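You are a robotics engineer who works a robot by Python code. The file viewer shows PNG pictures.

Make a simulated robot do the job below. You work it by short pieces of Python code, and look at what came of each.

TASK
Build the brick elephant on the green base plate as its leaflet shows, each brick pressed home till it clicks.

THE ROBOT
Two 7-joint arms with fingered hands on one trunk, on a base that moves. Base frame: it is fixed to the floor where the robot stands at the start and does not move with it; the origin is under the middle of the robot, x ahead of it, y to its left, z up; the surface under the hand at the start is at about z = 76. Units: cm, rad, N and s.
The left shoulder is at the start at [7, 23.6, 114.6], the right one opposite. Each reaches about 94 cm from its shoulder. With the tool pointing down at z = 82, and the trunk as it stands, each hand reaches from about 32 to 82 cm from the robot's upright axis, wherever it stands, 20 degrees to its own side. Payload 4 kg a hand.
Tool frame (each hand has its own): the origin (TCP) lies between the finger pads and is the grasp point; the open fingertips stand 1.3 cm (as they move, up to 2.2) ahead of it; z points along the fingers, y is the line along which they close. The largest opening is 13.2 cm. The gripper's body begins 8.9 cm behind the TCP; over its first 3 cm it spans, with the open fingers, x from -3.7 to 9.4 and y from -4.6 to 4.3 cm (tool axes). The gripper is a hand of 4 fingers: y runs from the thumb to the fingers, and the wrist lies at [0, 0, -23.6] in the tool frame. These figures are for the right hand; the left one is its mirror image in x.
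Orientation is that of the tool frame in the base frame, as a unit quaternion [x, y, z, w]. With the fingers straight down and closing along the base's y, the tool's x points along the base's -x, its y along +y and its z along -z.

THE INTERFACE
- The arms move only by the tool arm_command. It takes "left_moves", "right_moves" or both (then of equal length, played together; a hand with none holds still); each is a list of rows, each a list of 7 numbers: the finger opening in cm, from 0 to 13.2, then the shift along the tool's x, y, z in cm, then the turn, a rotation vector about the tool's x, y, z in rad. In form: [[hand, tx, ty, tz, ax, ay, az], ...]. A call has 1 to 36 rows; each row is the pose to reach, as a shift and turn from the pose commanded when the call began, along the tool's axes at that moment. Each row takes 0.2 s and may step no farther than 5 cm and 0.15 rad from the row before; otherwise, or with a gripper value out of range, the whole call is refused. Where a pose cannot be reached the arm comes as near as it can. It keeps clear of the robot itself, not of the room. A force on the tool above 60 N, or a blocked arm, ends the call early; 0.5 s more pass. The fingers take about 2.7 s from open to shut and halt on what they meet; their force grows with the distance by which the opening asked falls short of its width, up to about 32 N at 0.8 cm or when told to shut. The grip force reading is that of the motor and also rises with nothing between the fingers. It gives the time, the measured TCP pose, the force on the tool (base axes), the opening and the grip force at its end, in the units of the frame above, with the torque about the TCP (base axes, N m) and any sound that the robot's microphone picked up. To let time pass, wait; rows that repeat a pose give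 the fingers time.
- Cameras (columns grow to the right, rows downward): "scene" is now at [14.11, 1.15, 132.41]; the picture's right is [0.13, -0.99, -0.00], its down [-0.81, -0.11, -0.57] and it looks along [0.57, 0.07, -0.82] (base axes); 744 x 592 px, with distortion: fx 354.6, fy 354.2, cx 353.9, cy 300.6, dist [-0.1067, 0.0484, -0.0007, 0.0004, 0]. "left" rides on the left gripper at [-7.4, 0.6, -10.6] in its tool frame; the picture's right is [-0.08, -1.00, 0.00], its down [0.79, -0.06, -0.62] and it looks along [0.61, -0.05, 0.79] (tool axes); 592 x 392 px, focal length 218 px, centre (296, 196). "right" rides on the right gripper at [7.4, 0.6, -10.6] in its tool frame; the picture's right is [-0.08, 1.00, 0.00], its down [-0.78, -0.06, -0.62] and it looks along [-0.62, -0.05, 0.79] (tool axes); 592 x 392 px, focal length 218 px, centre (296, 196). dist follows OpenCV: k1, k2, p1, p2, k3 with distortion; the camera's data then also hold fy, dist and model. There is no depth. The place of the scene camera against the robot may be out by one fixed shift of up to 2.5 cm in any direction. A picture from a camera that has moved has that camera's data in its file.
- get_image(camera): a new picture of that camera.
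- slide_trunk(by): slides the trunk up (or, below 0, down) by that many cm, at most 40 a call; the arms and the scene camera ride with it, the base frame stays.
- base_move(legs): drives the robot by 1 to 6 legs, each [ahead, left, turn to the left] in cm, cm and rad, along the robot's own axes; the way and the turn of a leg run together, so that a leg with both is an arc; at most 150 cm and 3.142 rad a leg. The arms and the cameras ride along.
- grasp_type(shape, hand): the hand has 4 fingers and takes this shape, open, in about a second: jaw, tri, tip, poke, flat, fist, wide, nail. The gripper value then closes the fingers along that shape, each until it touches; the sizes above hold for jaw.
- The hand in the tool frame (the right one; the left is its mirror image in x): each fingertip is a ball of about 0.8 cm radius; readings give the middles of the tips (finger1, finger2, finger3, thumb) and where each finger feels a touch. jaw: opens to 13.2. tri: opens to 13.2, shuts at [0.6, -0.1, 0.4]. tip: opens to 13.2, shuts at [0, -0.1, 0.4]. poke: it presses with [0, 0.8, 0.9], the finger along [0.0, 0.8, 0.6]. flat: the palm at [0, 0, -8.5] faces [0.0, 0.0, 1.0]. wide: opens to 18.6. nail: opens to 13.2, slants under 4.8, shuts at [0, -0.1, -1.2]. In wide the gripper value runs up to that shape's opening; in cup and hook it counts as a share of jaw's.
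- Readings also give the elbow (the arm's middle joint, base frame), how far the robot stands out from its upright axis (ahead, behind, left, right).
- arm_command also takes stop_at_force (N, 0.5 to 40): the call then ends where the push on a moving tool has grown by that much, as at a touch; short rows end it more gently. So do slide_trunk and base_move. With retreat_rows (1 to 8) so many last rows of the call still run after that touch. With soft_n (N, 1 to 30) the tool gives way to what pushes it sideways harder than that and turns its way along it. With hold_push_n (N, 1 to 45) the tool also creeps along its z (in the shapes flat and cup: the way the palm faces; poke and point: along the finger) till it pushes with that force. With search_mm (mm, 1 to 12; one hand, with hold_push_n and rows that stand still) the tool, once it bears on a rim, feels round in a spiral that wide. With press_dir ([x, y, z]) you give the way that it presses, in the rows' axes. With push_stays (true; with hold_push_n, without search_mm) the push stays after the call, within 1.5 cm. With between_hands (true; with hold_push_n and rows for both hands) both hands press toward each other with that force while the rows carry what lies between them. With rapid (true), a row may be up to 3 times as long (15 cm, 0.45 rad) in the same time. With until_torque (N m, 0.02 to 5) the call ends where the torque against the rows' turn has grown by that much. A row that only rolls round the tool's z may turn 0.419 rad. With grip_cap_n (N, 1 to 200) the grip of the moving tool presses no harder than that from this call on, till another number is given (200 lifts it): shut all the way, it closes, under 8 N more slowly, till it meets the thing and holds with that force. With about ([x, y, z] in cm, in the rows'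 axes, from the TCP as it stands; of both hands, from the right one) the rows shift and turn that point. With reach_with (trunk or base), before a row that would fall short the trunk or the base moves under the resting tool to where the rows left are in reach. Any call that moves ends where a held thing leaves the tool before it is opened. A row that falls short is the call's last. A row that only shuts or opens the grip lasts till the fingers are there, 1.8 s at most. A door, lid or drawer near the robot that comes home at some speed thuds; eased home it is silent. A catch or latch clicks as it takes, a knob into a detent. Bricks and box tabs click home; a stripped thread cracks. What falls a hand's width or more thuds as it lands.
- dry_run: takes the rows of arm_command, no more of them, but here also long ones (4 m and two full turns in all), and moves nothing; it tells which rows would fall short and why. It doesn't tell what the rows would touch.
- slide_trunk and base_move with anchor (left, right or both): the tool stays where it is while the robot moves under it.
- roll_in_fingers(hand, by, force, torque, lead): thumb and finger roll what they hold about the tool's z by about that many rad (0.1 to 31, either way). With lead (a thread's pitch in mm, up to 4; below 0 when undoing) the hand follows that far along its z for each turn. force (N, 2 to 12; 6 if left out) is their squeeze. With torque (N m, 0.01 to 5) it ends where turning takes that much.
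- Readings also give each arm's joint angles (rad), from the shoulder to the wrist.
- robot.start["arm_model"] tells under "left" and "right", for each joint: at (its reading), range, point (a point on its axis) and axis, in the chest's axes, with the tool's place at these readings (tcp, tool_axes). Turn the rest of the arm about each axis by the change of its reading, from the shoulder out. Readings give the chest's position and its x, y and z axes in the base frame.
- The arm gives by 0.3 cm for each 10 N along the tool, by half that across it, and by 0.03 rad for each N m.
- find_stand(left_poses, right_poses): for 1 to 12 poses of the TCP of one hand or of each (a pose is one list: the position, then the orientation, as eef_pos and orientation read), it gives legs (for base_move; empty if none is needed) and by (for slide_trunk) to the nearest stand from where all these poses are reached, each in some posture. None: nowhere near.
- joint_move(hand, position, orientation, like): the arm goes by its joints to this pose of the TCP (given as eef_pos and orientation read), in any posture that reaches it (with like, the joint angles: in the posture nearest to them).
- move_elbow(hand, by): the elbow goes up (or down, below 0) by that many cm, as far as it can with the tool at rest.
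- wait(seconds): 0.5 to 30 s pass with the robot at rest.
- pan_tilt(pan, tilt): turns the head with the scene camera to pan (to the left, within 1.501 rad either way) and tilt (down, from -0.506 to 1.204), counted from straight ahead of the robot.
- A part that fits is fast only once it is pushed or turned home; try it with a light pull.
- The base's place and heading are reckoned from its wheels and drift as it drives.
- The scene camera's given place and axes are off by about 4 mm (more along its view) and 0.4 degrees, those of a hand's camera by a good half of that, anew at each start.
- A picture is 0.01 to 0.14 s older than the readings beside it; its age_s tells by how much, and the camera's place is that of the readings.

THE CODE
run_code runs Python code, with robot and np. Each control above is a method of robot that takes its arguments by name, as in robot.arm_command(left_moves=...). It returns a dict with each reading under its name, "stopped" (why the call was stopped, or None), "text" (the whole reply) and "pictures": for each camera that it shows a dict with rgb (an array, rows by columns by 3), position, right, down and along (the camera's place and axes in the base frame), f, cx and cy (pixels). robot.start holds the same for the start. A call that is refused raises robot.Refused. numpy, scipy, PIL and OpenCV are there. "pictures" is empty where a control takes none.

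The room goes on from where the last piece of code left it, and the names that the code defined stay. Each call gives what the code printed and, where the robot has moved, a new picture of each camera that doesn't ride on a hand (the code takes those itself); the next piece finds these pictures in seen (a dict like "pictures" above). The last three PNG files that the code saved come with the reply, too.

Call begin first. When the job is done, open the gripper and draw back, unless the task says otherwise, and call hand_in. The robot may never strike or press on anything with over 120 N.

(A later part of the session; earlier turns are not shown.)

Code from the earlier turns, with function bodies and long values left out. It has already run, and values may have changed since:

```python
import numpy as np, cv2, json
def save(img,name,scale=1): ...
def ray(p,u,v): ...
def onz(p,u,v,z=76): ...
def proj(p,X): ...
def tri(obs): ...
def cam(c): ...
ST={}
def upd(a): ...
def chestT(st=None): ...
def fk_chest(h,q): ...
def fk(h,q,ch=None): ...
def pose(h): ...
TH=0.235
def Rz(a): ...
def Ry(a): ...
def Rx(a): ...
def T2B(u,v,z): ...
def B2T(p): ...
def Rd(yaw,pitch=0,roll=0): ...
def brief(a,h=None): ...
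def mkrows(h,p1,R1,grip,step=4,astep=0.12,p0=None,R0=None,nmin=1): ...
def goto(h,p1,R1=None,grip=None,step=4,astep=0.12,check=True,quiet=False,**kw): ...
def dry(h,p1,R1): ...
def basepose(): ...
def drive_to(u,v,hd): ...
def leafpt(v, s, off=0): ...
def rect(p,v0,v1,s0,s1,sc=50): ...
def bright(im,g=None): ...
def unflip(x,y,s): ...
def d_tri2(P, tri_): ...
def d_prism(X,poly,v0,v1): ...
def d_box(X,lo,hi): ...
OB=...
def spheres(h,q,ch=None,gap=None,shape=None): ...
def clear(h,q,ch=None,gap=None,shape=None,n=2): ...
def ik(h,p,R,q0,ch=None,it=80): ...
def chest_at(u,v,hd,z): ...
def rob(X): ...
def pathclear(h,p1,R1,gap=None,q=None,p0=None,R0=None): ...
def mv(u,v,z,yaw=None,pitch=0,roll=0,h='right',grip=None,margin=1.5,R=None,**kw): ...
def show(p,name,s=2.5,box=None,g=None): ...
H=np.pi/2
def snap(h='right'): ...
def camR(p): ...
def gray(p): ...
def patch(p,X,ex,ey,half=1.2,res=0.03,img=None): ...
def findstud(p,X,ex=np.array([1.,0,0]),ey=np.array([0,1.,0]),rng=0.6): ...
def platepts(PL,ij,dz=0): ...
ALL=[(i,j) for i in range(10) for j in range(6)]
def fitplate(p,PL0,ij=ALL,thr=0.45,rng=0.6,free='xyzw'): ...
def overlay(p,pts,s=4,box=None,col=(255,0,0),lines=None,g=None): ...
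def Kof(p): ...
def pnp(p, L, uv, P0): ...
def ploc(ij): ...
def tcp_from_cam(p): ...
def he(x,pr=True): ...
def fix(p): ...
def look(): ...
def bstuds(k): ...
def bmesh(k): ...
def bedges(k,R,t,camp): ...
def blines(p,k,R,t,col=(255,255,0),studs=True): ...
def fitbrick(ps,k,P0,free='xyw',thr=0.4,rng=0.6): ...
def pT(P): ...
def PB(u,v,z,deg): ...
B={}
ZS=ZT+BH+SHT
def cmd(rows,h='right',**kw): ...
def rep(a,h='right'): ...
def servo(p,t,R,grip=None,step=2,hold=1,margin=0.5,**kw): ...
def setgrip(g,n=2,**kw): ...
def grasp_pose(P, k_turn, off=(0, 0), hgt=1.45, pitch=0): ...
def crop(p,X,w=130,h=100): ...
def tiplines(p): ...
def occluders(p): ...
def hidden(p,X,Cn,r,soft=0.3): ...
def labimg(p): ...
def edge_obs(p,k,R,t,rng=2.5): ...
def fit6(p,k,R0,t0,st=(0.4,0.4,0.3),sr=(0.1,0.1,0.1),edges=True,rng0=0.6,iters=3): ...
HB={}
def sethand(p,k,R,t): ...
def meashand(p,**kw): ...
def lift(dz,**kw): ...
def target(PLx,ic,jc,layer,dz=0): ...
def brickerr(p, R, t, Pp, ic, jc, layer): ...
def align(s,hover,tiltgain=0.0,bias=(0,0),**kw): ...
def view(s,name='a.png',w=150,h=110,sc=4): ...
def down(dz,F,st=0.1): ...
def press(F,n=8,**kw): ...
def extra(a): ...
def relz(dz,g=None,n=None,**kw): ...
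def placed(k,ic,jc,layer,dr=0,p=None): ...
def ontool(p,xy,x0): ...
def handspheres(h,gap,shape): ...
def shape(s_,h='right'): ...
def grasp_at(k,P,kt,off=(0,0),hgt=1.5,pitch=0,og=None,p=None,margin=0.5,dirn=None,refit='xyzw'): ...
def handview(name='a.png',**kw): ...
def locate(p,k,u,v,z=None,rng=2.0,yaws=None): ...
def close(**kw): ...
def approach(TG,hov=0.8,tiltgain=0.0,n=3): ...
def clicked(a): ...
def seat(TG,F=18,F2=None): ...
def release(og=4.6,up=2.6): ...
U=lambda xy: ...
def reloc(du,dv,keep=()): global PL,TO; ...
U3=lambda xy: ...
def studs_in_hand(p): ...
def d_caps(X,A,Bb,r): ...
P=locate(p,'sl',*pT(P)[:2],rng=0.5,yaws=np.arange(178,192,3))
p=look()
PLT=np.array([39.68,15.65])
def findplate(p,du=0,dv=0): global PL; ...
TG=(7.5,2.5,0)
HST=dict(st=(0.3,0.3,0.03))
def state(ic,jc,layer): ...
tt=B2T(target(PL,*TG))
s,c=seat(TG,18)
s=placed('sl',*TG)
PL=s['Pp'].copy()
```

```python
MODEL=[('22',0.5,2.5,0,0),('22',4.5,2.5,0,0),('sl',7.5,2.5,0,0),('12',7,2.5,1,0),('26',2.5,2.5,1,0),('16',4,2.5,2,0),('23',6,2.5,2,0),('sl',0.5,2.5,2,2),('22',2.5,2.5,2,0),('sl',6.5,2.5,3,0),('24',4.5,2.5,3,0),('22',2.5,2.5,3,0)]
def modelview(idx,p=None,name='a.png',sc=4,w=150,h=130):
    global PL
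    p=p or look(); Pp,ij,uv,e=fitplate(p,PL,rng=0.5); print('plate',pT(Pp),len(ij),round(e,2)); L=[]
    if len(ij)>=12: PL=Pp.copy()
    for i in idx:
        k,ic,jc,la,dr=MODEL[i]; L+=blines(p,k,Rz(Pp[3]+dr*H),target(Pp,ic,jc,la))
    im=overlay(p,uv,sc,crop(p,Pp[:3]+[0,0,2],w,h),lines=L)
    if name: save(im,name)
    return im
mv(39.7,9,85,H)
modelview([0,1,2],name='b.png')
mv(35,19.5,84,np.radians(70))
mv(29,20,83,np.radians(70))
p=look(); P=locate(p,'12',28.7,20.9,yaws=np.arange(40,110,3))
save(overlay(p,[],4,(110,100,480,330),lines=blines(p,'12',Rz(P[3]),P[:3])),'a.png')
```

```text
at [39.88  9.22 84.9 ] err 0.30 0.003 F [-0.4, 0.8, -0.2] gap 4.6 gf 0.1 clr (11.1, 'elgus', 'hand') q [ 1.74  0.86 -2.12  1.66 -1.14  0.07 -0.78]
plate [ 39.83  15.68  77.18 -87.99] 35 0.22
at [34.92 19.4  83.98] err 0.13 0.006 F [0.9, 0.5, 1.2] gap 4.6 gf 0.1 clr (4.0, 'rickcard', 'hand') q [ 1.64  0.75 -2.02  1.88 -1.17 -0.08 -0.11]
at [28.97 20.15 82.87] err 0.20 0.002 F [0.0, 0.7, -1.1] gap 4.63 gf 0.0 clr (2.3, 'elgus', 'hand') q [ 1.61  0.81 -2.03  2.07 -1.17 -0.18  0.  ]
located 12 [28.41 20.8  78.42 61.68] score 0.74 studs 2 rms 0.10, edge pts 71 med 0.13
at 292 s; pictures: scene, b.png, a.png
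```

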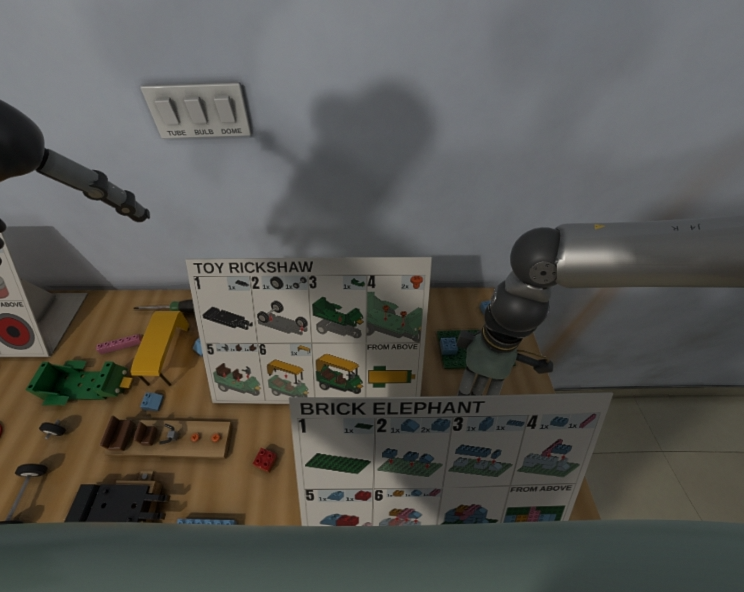

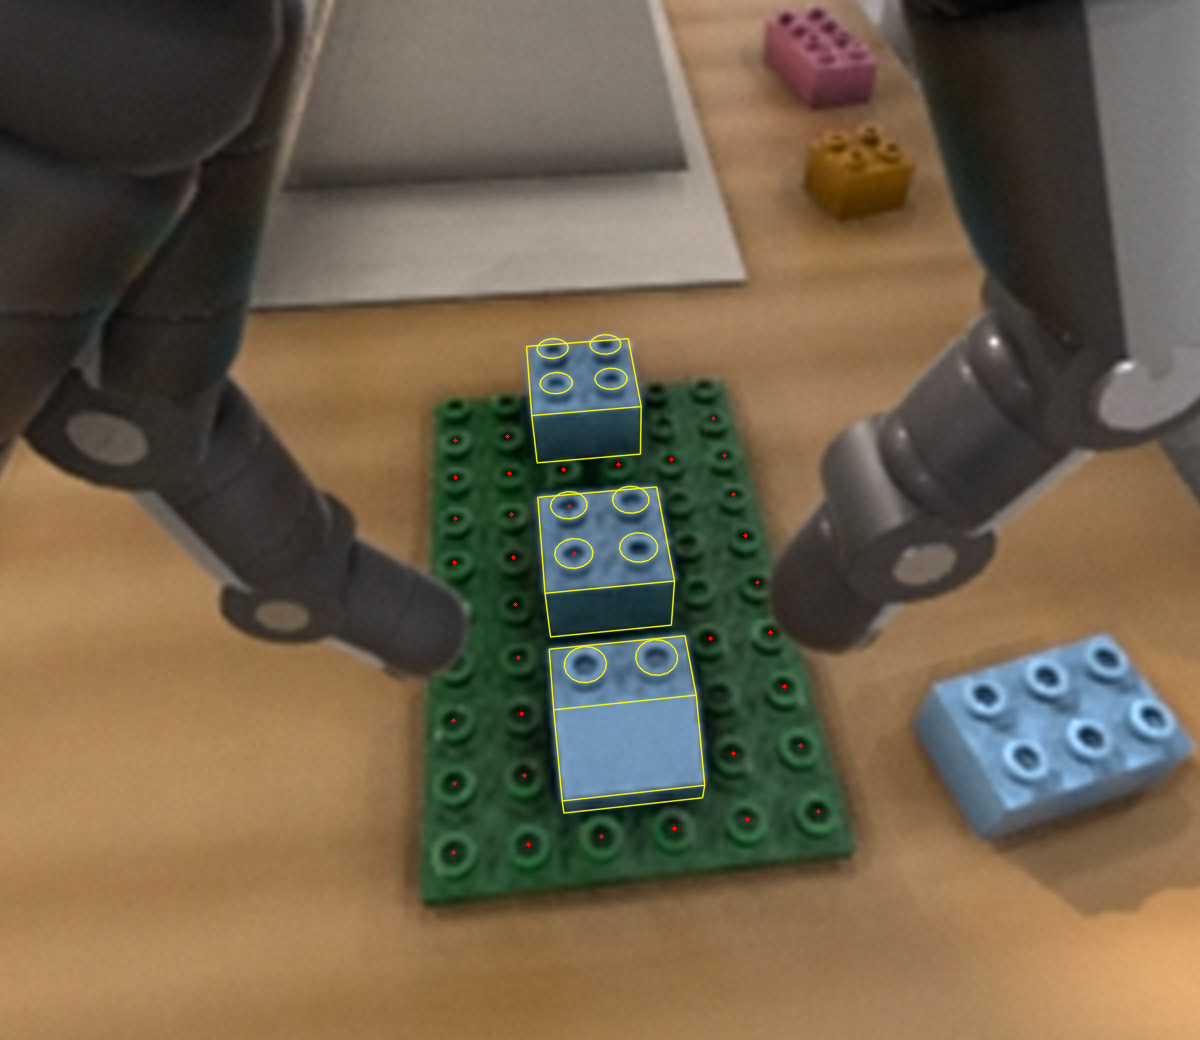

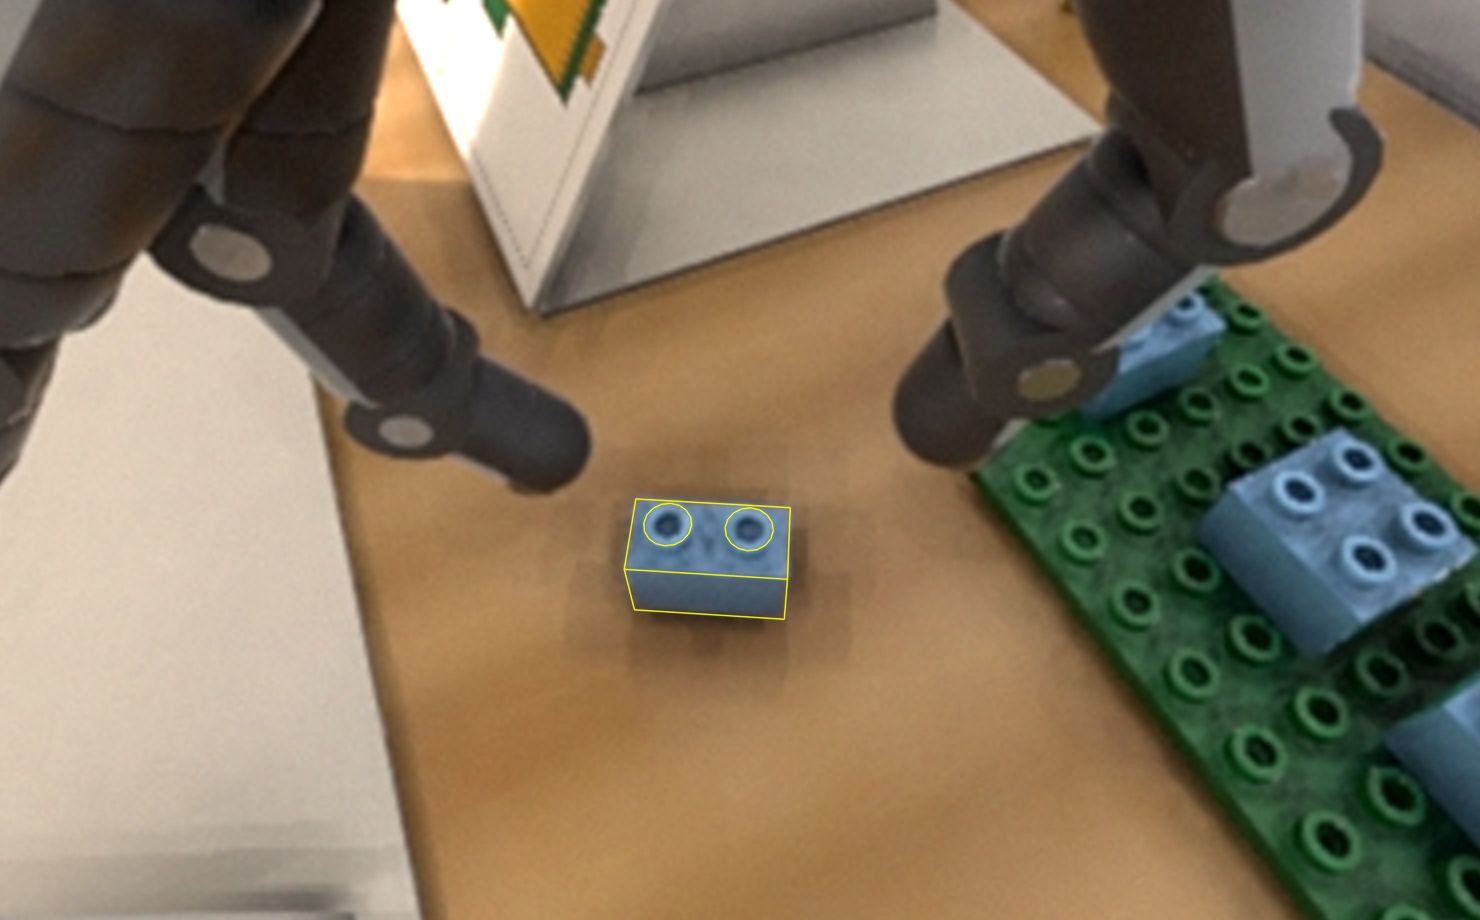

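```python
p,Rb,tb=grasp_at('12',P,0,hgt=1.4,og=4.4,p=p)
close(); im1=handview(None,st=(.3,.3,.06))
lift(2.5)
im2=handview(None,**HST)
mv(30,20,84.5,np.radians(65)); mv(36,17,85,np.radians(80))
TG=(7,2.5,1)
tt=B2T(target(PL,*TG)); mv(tt[0],tt[1],83,PL[3]-TH+np.pi)
s=approach(TG); view(s); save(im2,'b.png',0.7)
```

```text
at [28.36 21.   79.58] F [0.3, 1.0, -0.8] M [-0.02, 0.01, 0.02] gap 4.38 gf 0.1 
brick [28.44 20.93 78.46 61.74] studs 2 rms 0.13, edge pts 58 med 0.12
at [28.39 20.81 77.83] F [0.4, 0.3, 0.0] M [-0.01, -0.01, -0.05] gap 4.38 gf 0.1 
pinch point in brick frame [ 0.04 -0.08  1.43] studs 2 rms 0.13, edge pts 63 med 0.15
at [28.37 20.81 77.84] F [0.5, -0.3, 0.3] M [0.0, 0.02, 0.0] gap 2.83 gf 31.6 
  touch [None, [-0.05, 1.61, 0.42], None, [0.04, -1.63, 0.17]] tips [[2.33, 8.98, -0.21], [-0.01, 2.01, 0.42], [-2.3, 8.74, -0.07], [-0.03, -2.22, 0.24]]
in hand [-0.01  0.06 -0.58] moved [-0.07  0.06 -0.04] turned deg [ 0.89 -0.05 -0.3 ] studs 2 rms 0.15, edge pts 51 med 0.31
  tilt of brick deg 1.1
at [28.47 20.87 80.42] F [0.9, 0.5, 0.7] M [0.03, 0.0, 0.01] gap 2.83 gf 32.6 
in hand [-0.03  0.06 -0.57] moved [-0.02 -0.    0.01] turned deg [-0.17  0.52 -0.14] studs 2 rms 0.24, edge pts 53 med 0.28
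  tilt of brick deg 0.8
at [29.88 19.92 84.48] err 0.14 0.002 F [0.5, 0.6, 0.3] gap 2.83 gf 32.5 clr (3.7, 'elgus', 'hand') q [ 1.65  0.82 -2.    2.07 -1.21 -0.14  0.09]
at [36.05 16.92 84.92] err 0.12 0.004 F [-0.3, 0.6, -0.1] gap 2.83 gf 32.7 clr (3.2, 'elgus', 'hand') q [ 1.68  0.8  -2.04  1.85 -1.17 -0.03 -0.36]
at [40.02 11.85 83.13] err 0.22 0.002 F [-0.4, -0.1, -0.1] gap 2.83 gf 31.8 clr (7.6, 'rickcard', 'hand') q [ 1.67  0.81 -2.09  1.65 -1.11  0.03 -0.77]
in hand [-0.05  0.06 -0.55] moved [-0.02 -0.    0.02] turned deg [ 0.07 -0.54 -0.01] studs 2 rms 0.31, edge pts 50 med 0.28
plate [ 39.9   15.67  77.27 -88.12] 27 0.16 | ERR [-0.15 -0.08  2.59] deg [1.01 0.81 0.27]
at [40.08 11.68 81.3 ] F [-0.3, 0.0, 0.0] M [0.0, -0.01, -0.01] gap 2.83 gf 32.2 
in hand [-0.05  0.06 -0.55] moved [ 0. -0.  0.] turned deg [-0.05  0.39  0.13] studs 2 rms 0.29, edge pts 52 med 0.40
plate [ 39.83  15.64  77.16 -88.06] 28 0.19 | ERR [ 0.01 -0.    0.81] deg [0.94 0.34 0.05]
at 302 s; pictures: scene, a.png, b.png
```

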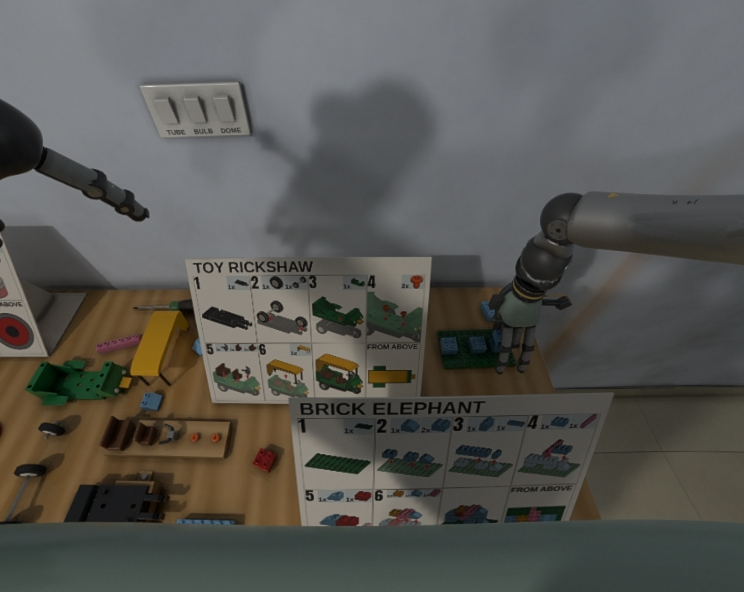

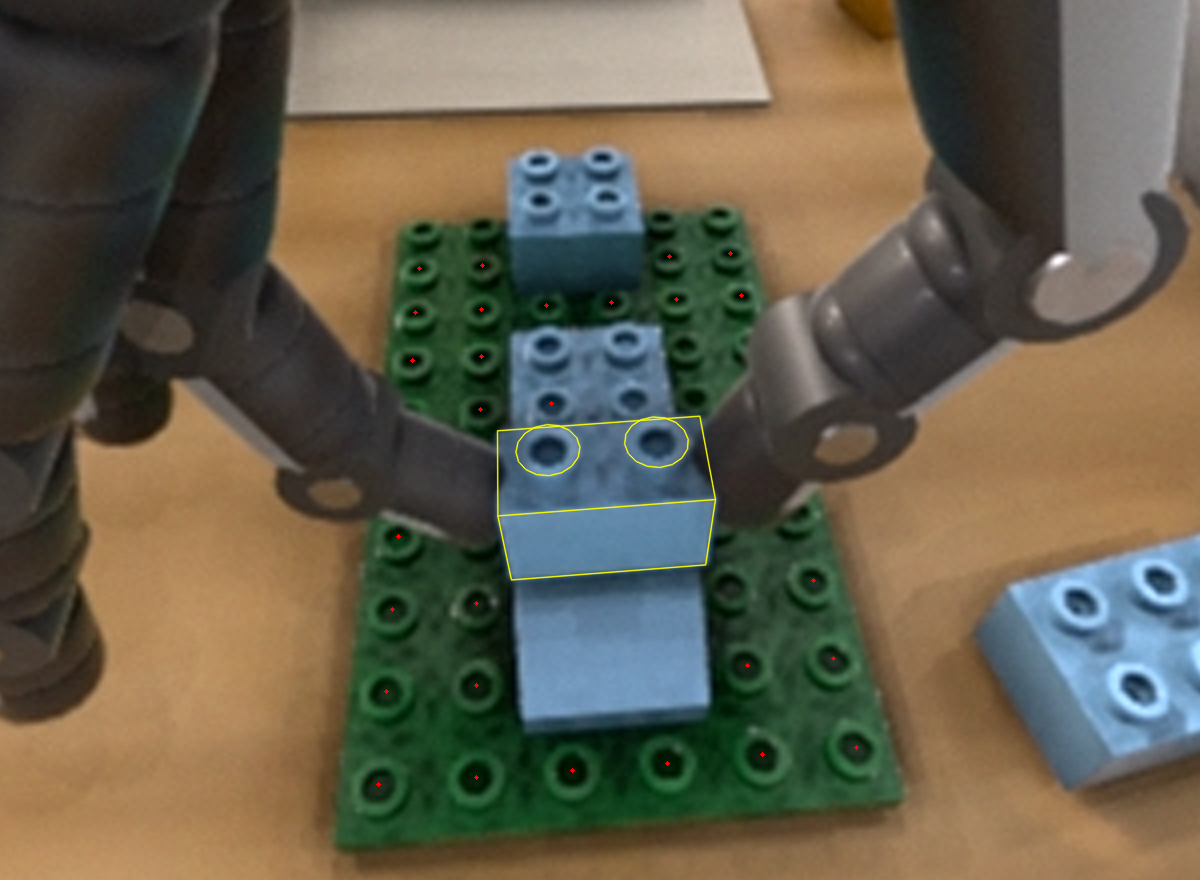

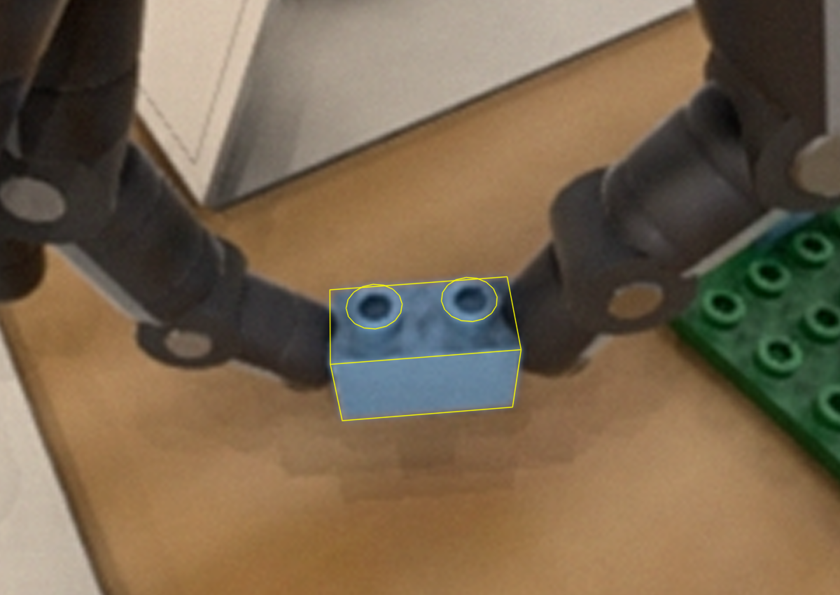

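```python
s,c=seat(TG,14,20); print('click',c); view(s)
```

```text
at [40.03 11.69 80.71] F [-0.5, -0.4, 0.6] M [0.0, -0.02, 0.02] gap 2.83 gf 32.2 STOP: stopped in row 8 (right hand): the force on the tool changed by as much as was asked; the commanded pose now lies on the row's line, as far along as the tool got
in hand [-0.05  0.06 -0.55] moved [0.   0.01 0.  ] turned deg [ 0.57 -0.49  0.3 ] studs 2 rms 0.30, edge pts 52 med 0.42
plate [ 39.75  15.69  77.06 -88.02] 26 0.24 | ERR [-0.05  0.07  0.35] deg [ 1.48  0.8  -0.24]
at [40.09 11.67 80.18] F [-0.1, -1.5, 14.4] M [-0.04, 0.15, 0.0] gap 2.83 gf 32.1 
  > heard: click
  meanF [-0.99, -1.2, 10.33] touch [None, [0.01, 1.57, 0.39], None, [0.05, -1.47, 0.17]] tips [-0.01, 2.01, 0.42] [-0.03, -2.22, 0.24]
in hand [-0.11  0.07 -0.58] moved [-0.07  0.   -0.02] turned deg [-1.61  3.46 -0.01] studs 2 rms 0.18, edge pts 38 med 0.39
plate [ 39.89  15.66  77.22 -87.91] 26 0.2 | ERR [-0.05  0.01 -0.2 ] deg [-0.12 -2.64 -0.38]
click True
at 306 s; pictures: scene, a.png
```

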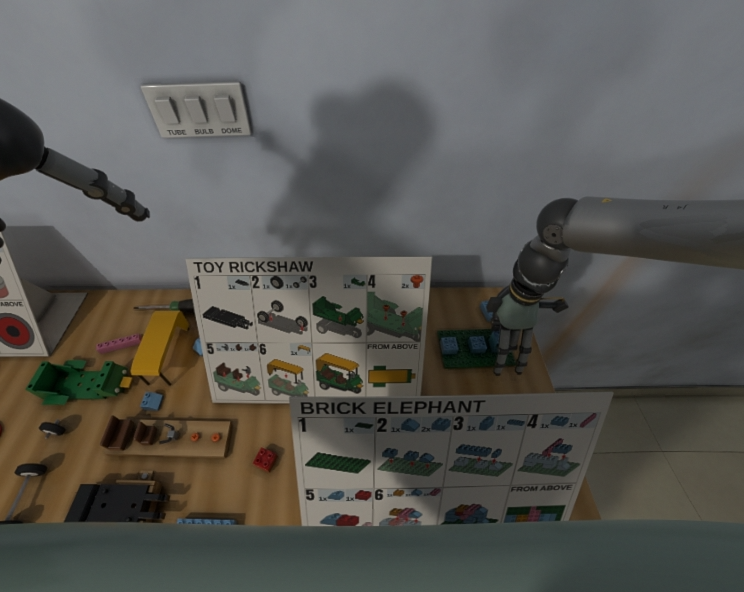

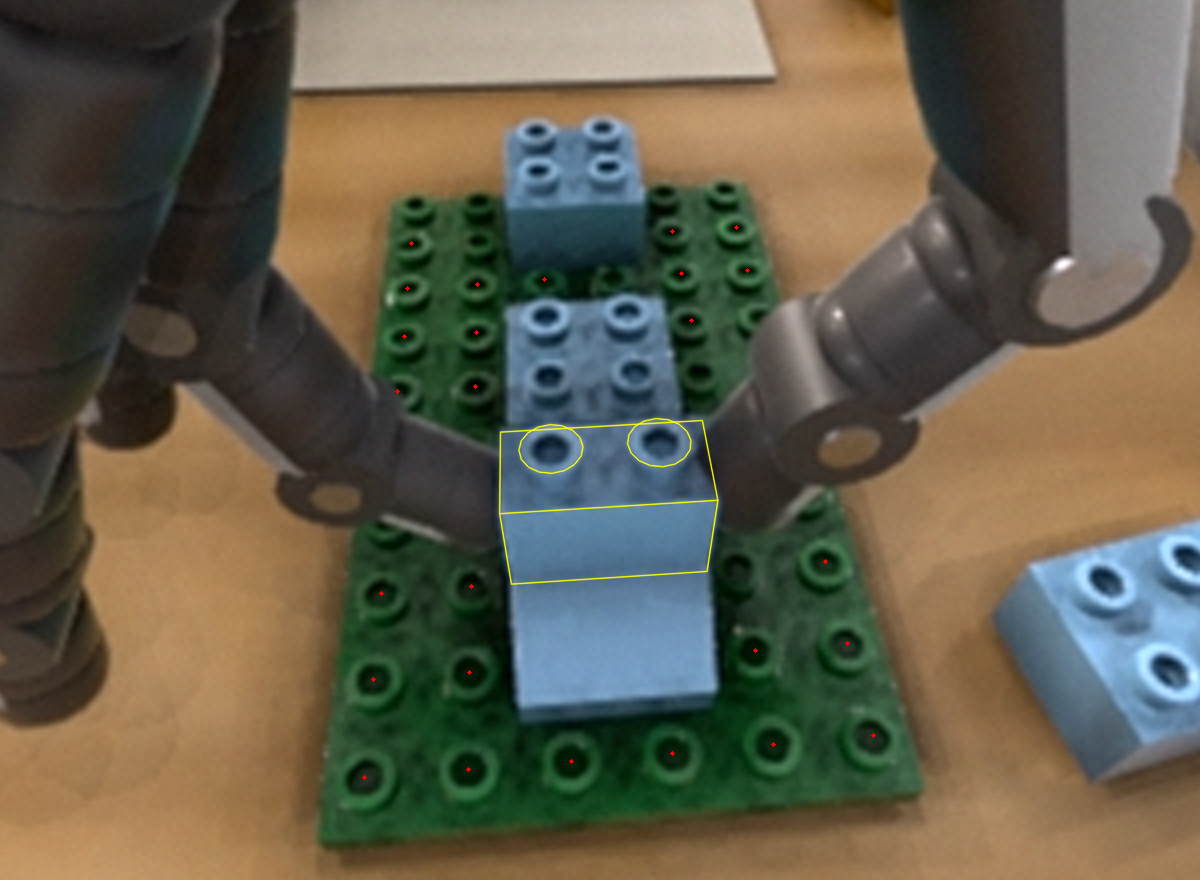

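```python
release()
mv(39.7,9,86,H)
modelview([0,1,2,3],name='b.png')
mv(38,14,114,H)
mv(28,22,117,H)
shape('jaw'); setgrip(5)
a=drive_to(-38,86,0); brief(a)
mv(7,68,112,H)
mv(7,66,90,H)
p=look(); V5=p; show(p,'a.png')
```

```text
at [40.17 11.69 80.24] F [-0.9, -0.9, 2.7] M [-0.04, 0.1, -0.02] gap 2.85 gf 32.1 
at [40.12 11.69 80.29] F [0.2, -0.6, 0.0] M [-0.01, -0.01, -0.02] gap 4.74 gf 0.0 
at [40.11 11.53 82.8 ] F [-0.7, -0.1, 0.4] M [-0.03, 0.01, -0.02] gap 4.74 gf 0.0 
at [39.59  9.14 86.07] err 0.19 0.005 F [-0.4, -0.3, 0.3] gap 4.74 gf 0.0 clr (11.2, 'elgus', 'hand') q [ 1.72  0.89 -2.06  1.69 -1.18  0.04 -0.78]
plate [ 39.94  15.65  77.09 -87.92] 30 0.14
at [ 38.33  13.99 113.96] err 0.33 0.006 F [0.7, 0.1, -0.3] gap 4.74 gf 0.0 clr (9.4, 'elcard', 'hand') q [ 2.48  0.69 -2.3   1.8  -1.36  0.62 -0.64]
at [ 27.95  22.04 117.09] err 0.11 0.007 F [-0.6, 0.2, -0.7] gap 4.74 gf 0.0 clr (13.5, 'elcard', 'hand') q [ 2.63  0.7  -2.13  2.16 -1.31  0.74 -0.23]
at [ 27.77  21.82 117.07] F [0.0, 0.3, 0.2] M [-0.04, 0.02, -0.04] gap 4.98 gf 0.0 
base T [-37.18  85.94   0.  ] 0.0040000000000000036 None
left T [  4.96 118.04 120.94] F [-0.5, -0.4, 0.2] gap 13.19 gf 0.0 elb [-24. 136. 148.] q [ 2.95  0.92 -2.35  2.23 -1.45  0.58 -1.78]
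right T [  4.08  65.49 116.98] F [0.1, 0.2, -0.2] gap 4.98 gf 0.0 elb [-14.  42. 150.] q [ 2.63  0.7  -2.13  2.16 -1.31  0.74 -0.23]
at [  7.07  68.01 112.12] err 0.14 0.007 F [0.1, 0.7, 0.0] gap 4.98 gf 0.1 clr (19.0, 'elcard', 'hand') q [ 2.47  0.63 -2.13  2.12 -1.23  0.61 -0.18]
at [ 7.15 65.97 89.96] err 0.16 0.007 F [-0.8, -0.3, 0.0] gap 4.99 gf 0.1 clr (9.1, 'elcard', 'hand') q [ 1.96  0.67 -2.23  2.12 -1.07  0.04 -0.2 ]
at 325 s; pictures: scene, b.png, a.png
```

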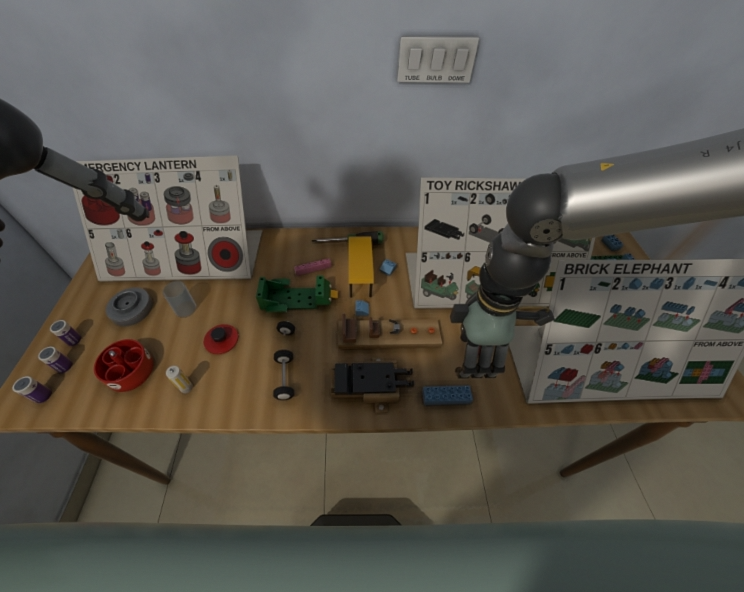

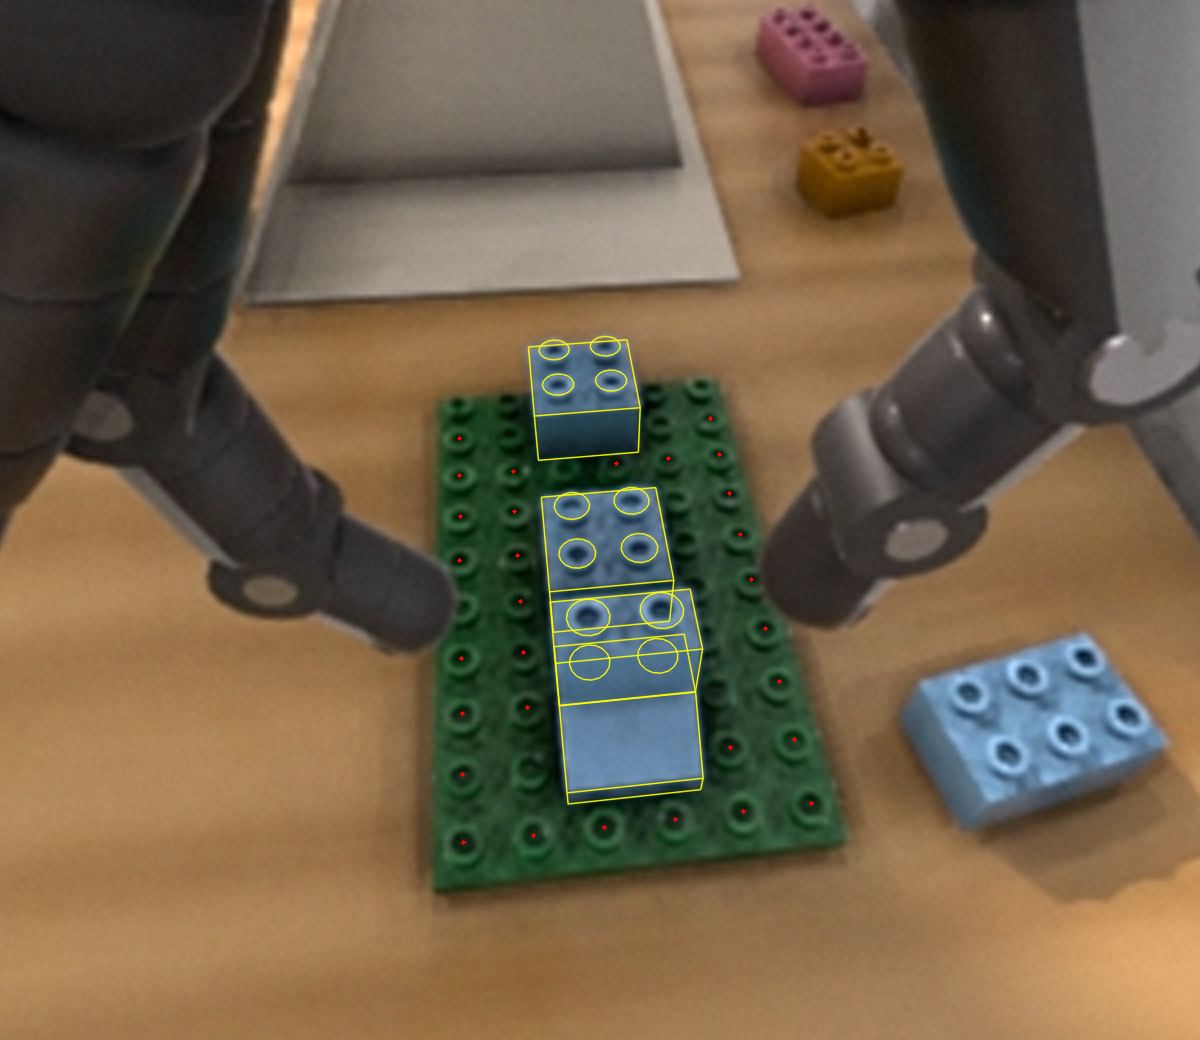

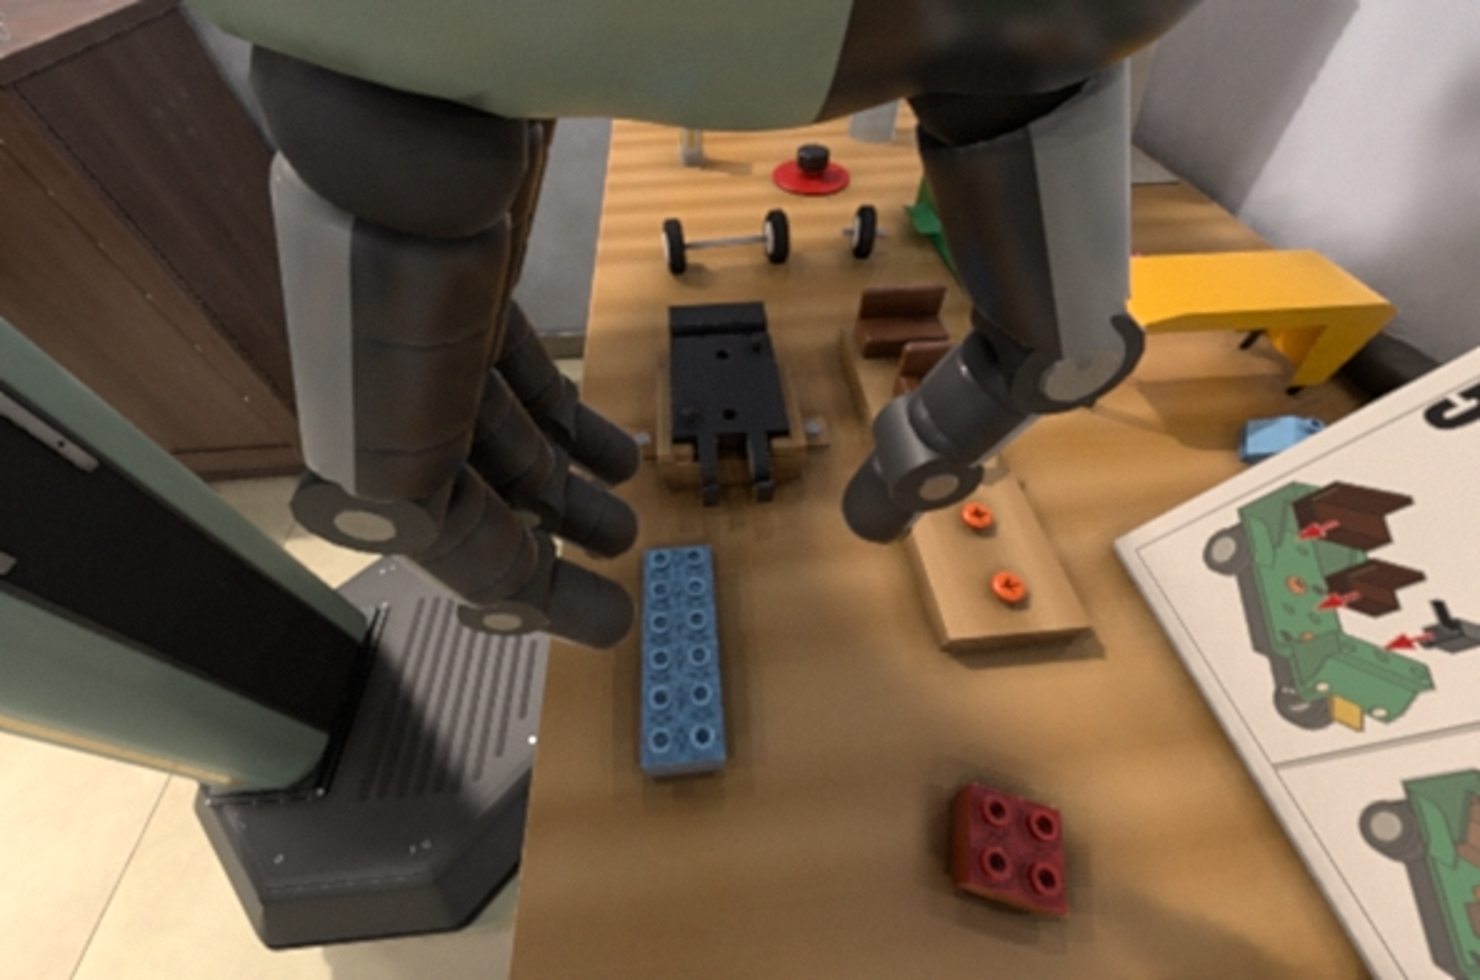

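```python
print('card',B2T(onz(V5,*U((1113,543)),76.2)),'fork',B2T(onz(V5,*U((712,500)),78.5)),'brick',B2T(onz(V5,*U((680,640)),ZS)),'red',B2T(onz(V5,*U((1020,843)),ZS)))
u,v,_=B2T(onz(V5,*U((680,642)),ZS)); P=locate(V5,'26',u,v,rng=1,yaws=np.arange(80,100,2))
u,v,_=B2T(onz(V5,*U((1020,843)),ZS)); B['red']=locate(V5,'22',u,v,rng=1)
OB['jig']=lambda X:d_box(X,[2,73,76],[12,90,80.5])
t,R=grasp_pose(P,0); u,v,z=B2T(t); mv(u,v,82.5,R=R)
p=look(); P=locate(p,'26',*pT(P)[:2],rng=0.6,yaws=np.arange(80,100,2))
p,Rb,tb=grasp_at('26',P,0,hgt=1.35,og=4.4,p=p)
close(); im1=handview(None,st=(.3,.3,.1))
lift(2.5)
p=look(); R,t=meashand(p); save(overlay(p,[],4,crop(p,t,150,120),lines=blines(p,'26',R,t)),'a.png'); print(ST['right_touch'])
```

```text
card [27.44 72.04 76.2 ] fork [ 6.43 74.78 78.5 ] brick [ 4.72 67.51 78.46] red [16.25 59.34 78.46]
located 26 [ 4.66 67.63 78.48 90.8 ] score 0.67 studs 12 rms 0.07, edge pts 188 med 0.17
located 22 [16.38 59.35 78.25 69.17] score 0.67 studs 4 rms 0.12, edge pts 99 med 0.20
at [ 4.74 67.77 82.4 ] err 0.24 0.002 F [-0.3, 0.5, 0.4] gap 4.99 gf 0.1 clr (2.7, 'jig', 'hand') q [ 1.67  0.66 -2.14  2.07 -1.08 -0.17 -0.23]
located 26 [ 4.7  67.66 78.53 90.82] score 0.70 studs 12 rms 0.09, edge pts 139 med 0.26
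at [ 4.69 67.6  79.54] F [-0.8, 0.2, 0.2] M [-0.03, 0.01, -0.01] gap 4.42 gf 0.0 
brick [ 4.68 67.62 78.46 90.78] studs 12 rms 0.10, edge pts 143 med 0.23
at [ 4.59 67.71 77.7 ] F [-0.1, 0.6, -0.2] M [0.02, 0.0, -0.02] gap 4.43 gf 0.1 
pinch point in brick frame [-0.01  0.05  1.32] studs 12 rms 0.10, edge pts 143 med 0.32
at [ 4.61 67.74 77.73] F [-0.4, -0.4, -0.2] M [-0.01, 0.0, -0.04] gap 2.81 gf 31.6 
  touch [[2.38, 1.76, 0.55], [0.01, 1.6, 0.49], [-2.31, 1.49, 0.55], [-0.01, -1.43, 0.28]] tips [[2.3, 2.19, 0.54], [-0.03, 2.2, 0.49], [-2.28, 2.11, 0.52], [0.0, -2.1, 0.36]]
in hand [ 0.    0.13 -0.68] moved [ 0.01  0.26 -0.01] turned deg [ 2.   -0.14  0.59] studs 12 rms 0.10, edge pts 127 med 0.28
  tilt of brick deg 2.1
at [ 4.48 67.71 80.31] F [1.1, 0.1, -0.2] M [0.02, 0.01, 0.03] gap 2.78 gf 31.7 
in hand [-0.01  0.13 -0.66] moved [-0.01  0.    0.02] turned deg [0.19 0.03 0.05] studs 12 rms 0.14, edge pts 131 med 0.27
[[2.38, 1.72, 0.5], [-0.02, 1.58, 0.57], [-2.31, 1.55, 0.57], [0.02, -1.56, 0.3]]
at 332 s; pictures: scene, a.png
```

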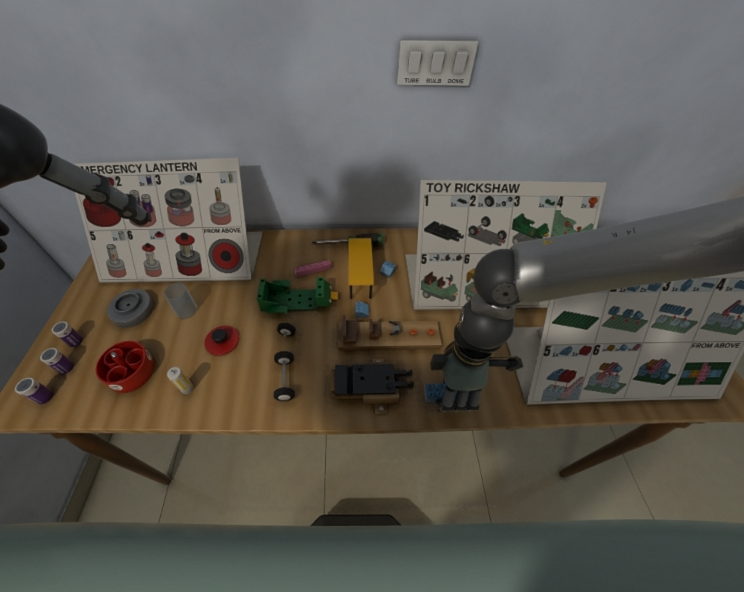

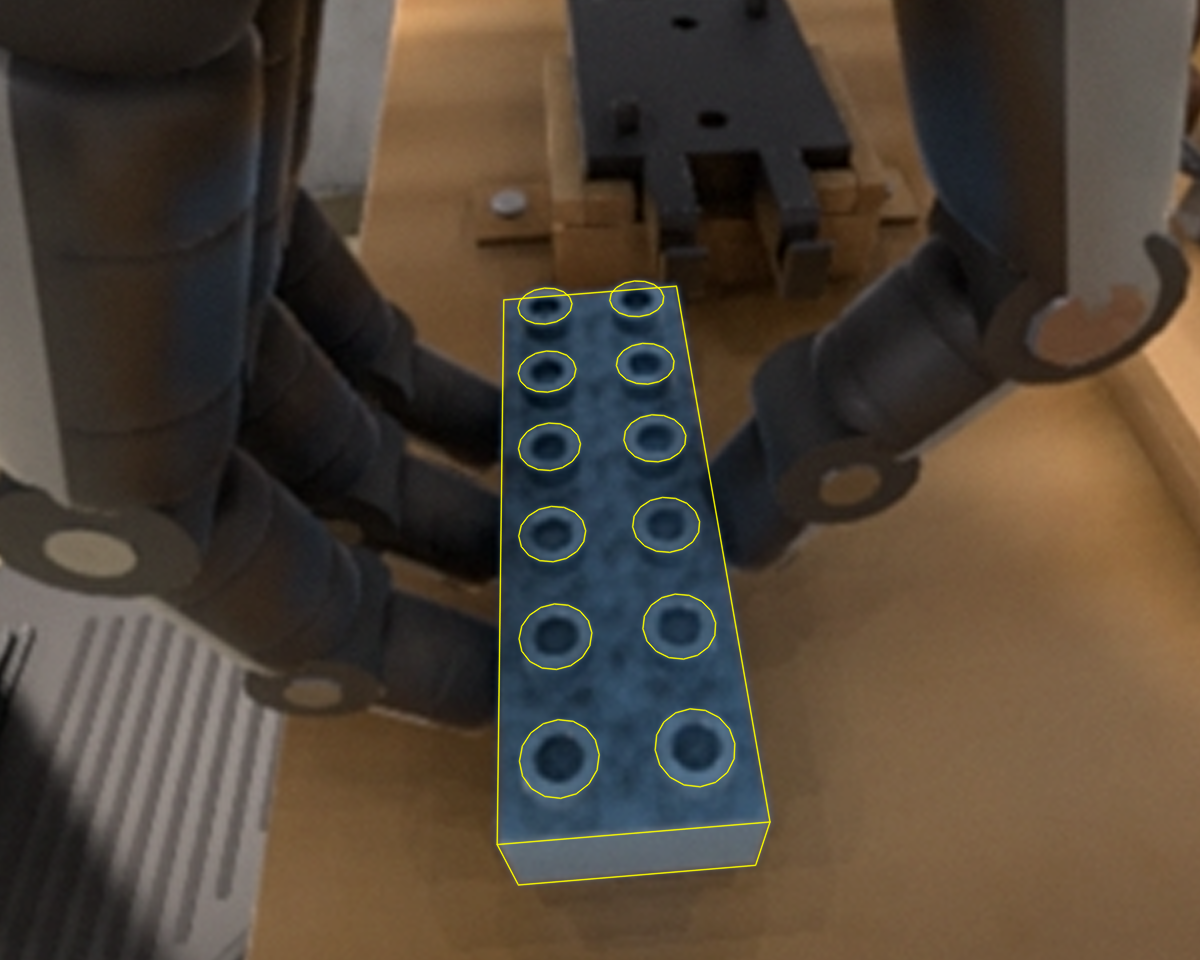

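```python
mv(4.7,67,92,H); mv(5,66,117,H)
a=drive_to(-13,42,0)
mv(38,15,114,H)
mv(39.7,15,88,H)
p=look(); R,t=meashand(p)
PLT=np.array([39.9,15.65])
def findplate(p,du=0,dv=0,rng=1.2):
    global PL
    # coarse search of the grid offset by stud correlation
    best=None
    for a_ in np.arange(-rng,rng+.01,0.4):
        for b_ in np.arange(-rng,rng+.01,0.4):
            P0=PL+np.r_[Rz(TH)@[du+a_,dv+b_,0],0]; sc=0
            for x in platepts(P0,[(i,j) for i in range(10) for j in (0,5)]+[(9,j) for j in range(1,5)]):
                uv=proj(p,x)[0]
                if 8<uv[0]<584 and 8<uv[1]<384:
                    w,s_=findstud(p,x,rng=0.27); sc+=s_ if s_>0.45 else 0
            if best is None or sc>best[0]: best=(sc,P0)
    Pp,ij,uv,e=fitplate(p,best[1],rng=0.35,free='xyw'); Pp,ij,uv,e=fitplate(p,Pp,rng=0.35)
    d=B2T(Pp[:3])[:2]-PLT; print('plate off by',d,'yaw',pT(Pp)[3],'z',Pp[2],len(ij),e)
    reloc(*d); PL=Pp.copy(); return uv
uv=findplate(p)
save(overlay(p,[proj(p,x)[0] for x in platepts(PL,ALL)],4,(150,100,450,380),lines=blines(p,'26',R,t)),'a.png')
```

```text
at [ 4.63 66.9  92.03] err 0.13 0.002 F [-0.5, 0.5, 0.1] gap 2.78 gf 31.8 clr (2.4, 'jig', 'hand') q [ 1.87  0.73 -2.05  2.2  -1.22  0.02 -0.14]
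at [  5.15  66.21 116.95] err 0.26 0.001 F [0.8, -0.2, -0.7] gap 2.78 gf 32.0 clr (12.4, 'jig', 'hand') q [ 2.58  0.68 -2.1   2.13 -1.32  0.72 -0.23]
base T [-12.9   42.47   0.  ] 0.010000000000000009 None
at [ 38.11  14.9  113.92] err 0.17 0.005 F [-0.1, 0.2, -0.3] gap 2.72 gf 31.7 clr (15.5, 'rickcard', 'hand') q [ 2.53  0.67 -2.37  1.84 -1.28  0.65 -0.6 ]
at [40.01 14.92 88.06] err 0.32 0.008 F [0.8, 0.2, -0.3] gap 2.71 gf 31.7 clr (8.2, 'rickcard', 'hand') q [ 1.84  0.76 -2.19  1.77 -1.1   0.1  -0.59]
in hand [-0.01  0.05 -0.69] moved [-0.   -0.08 -0.03] turned deg [-0.5   0.53 -0.1 ] studs 12 rms 0.10, edge pts 124 med 0.28
plate off by [1.03 0.63] yaw -87.10927374636528 z 77.04810731670963 15 0.15709657432143617
at 342 s; pictures: scene, a.png
```

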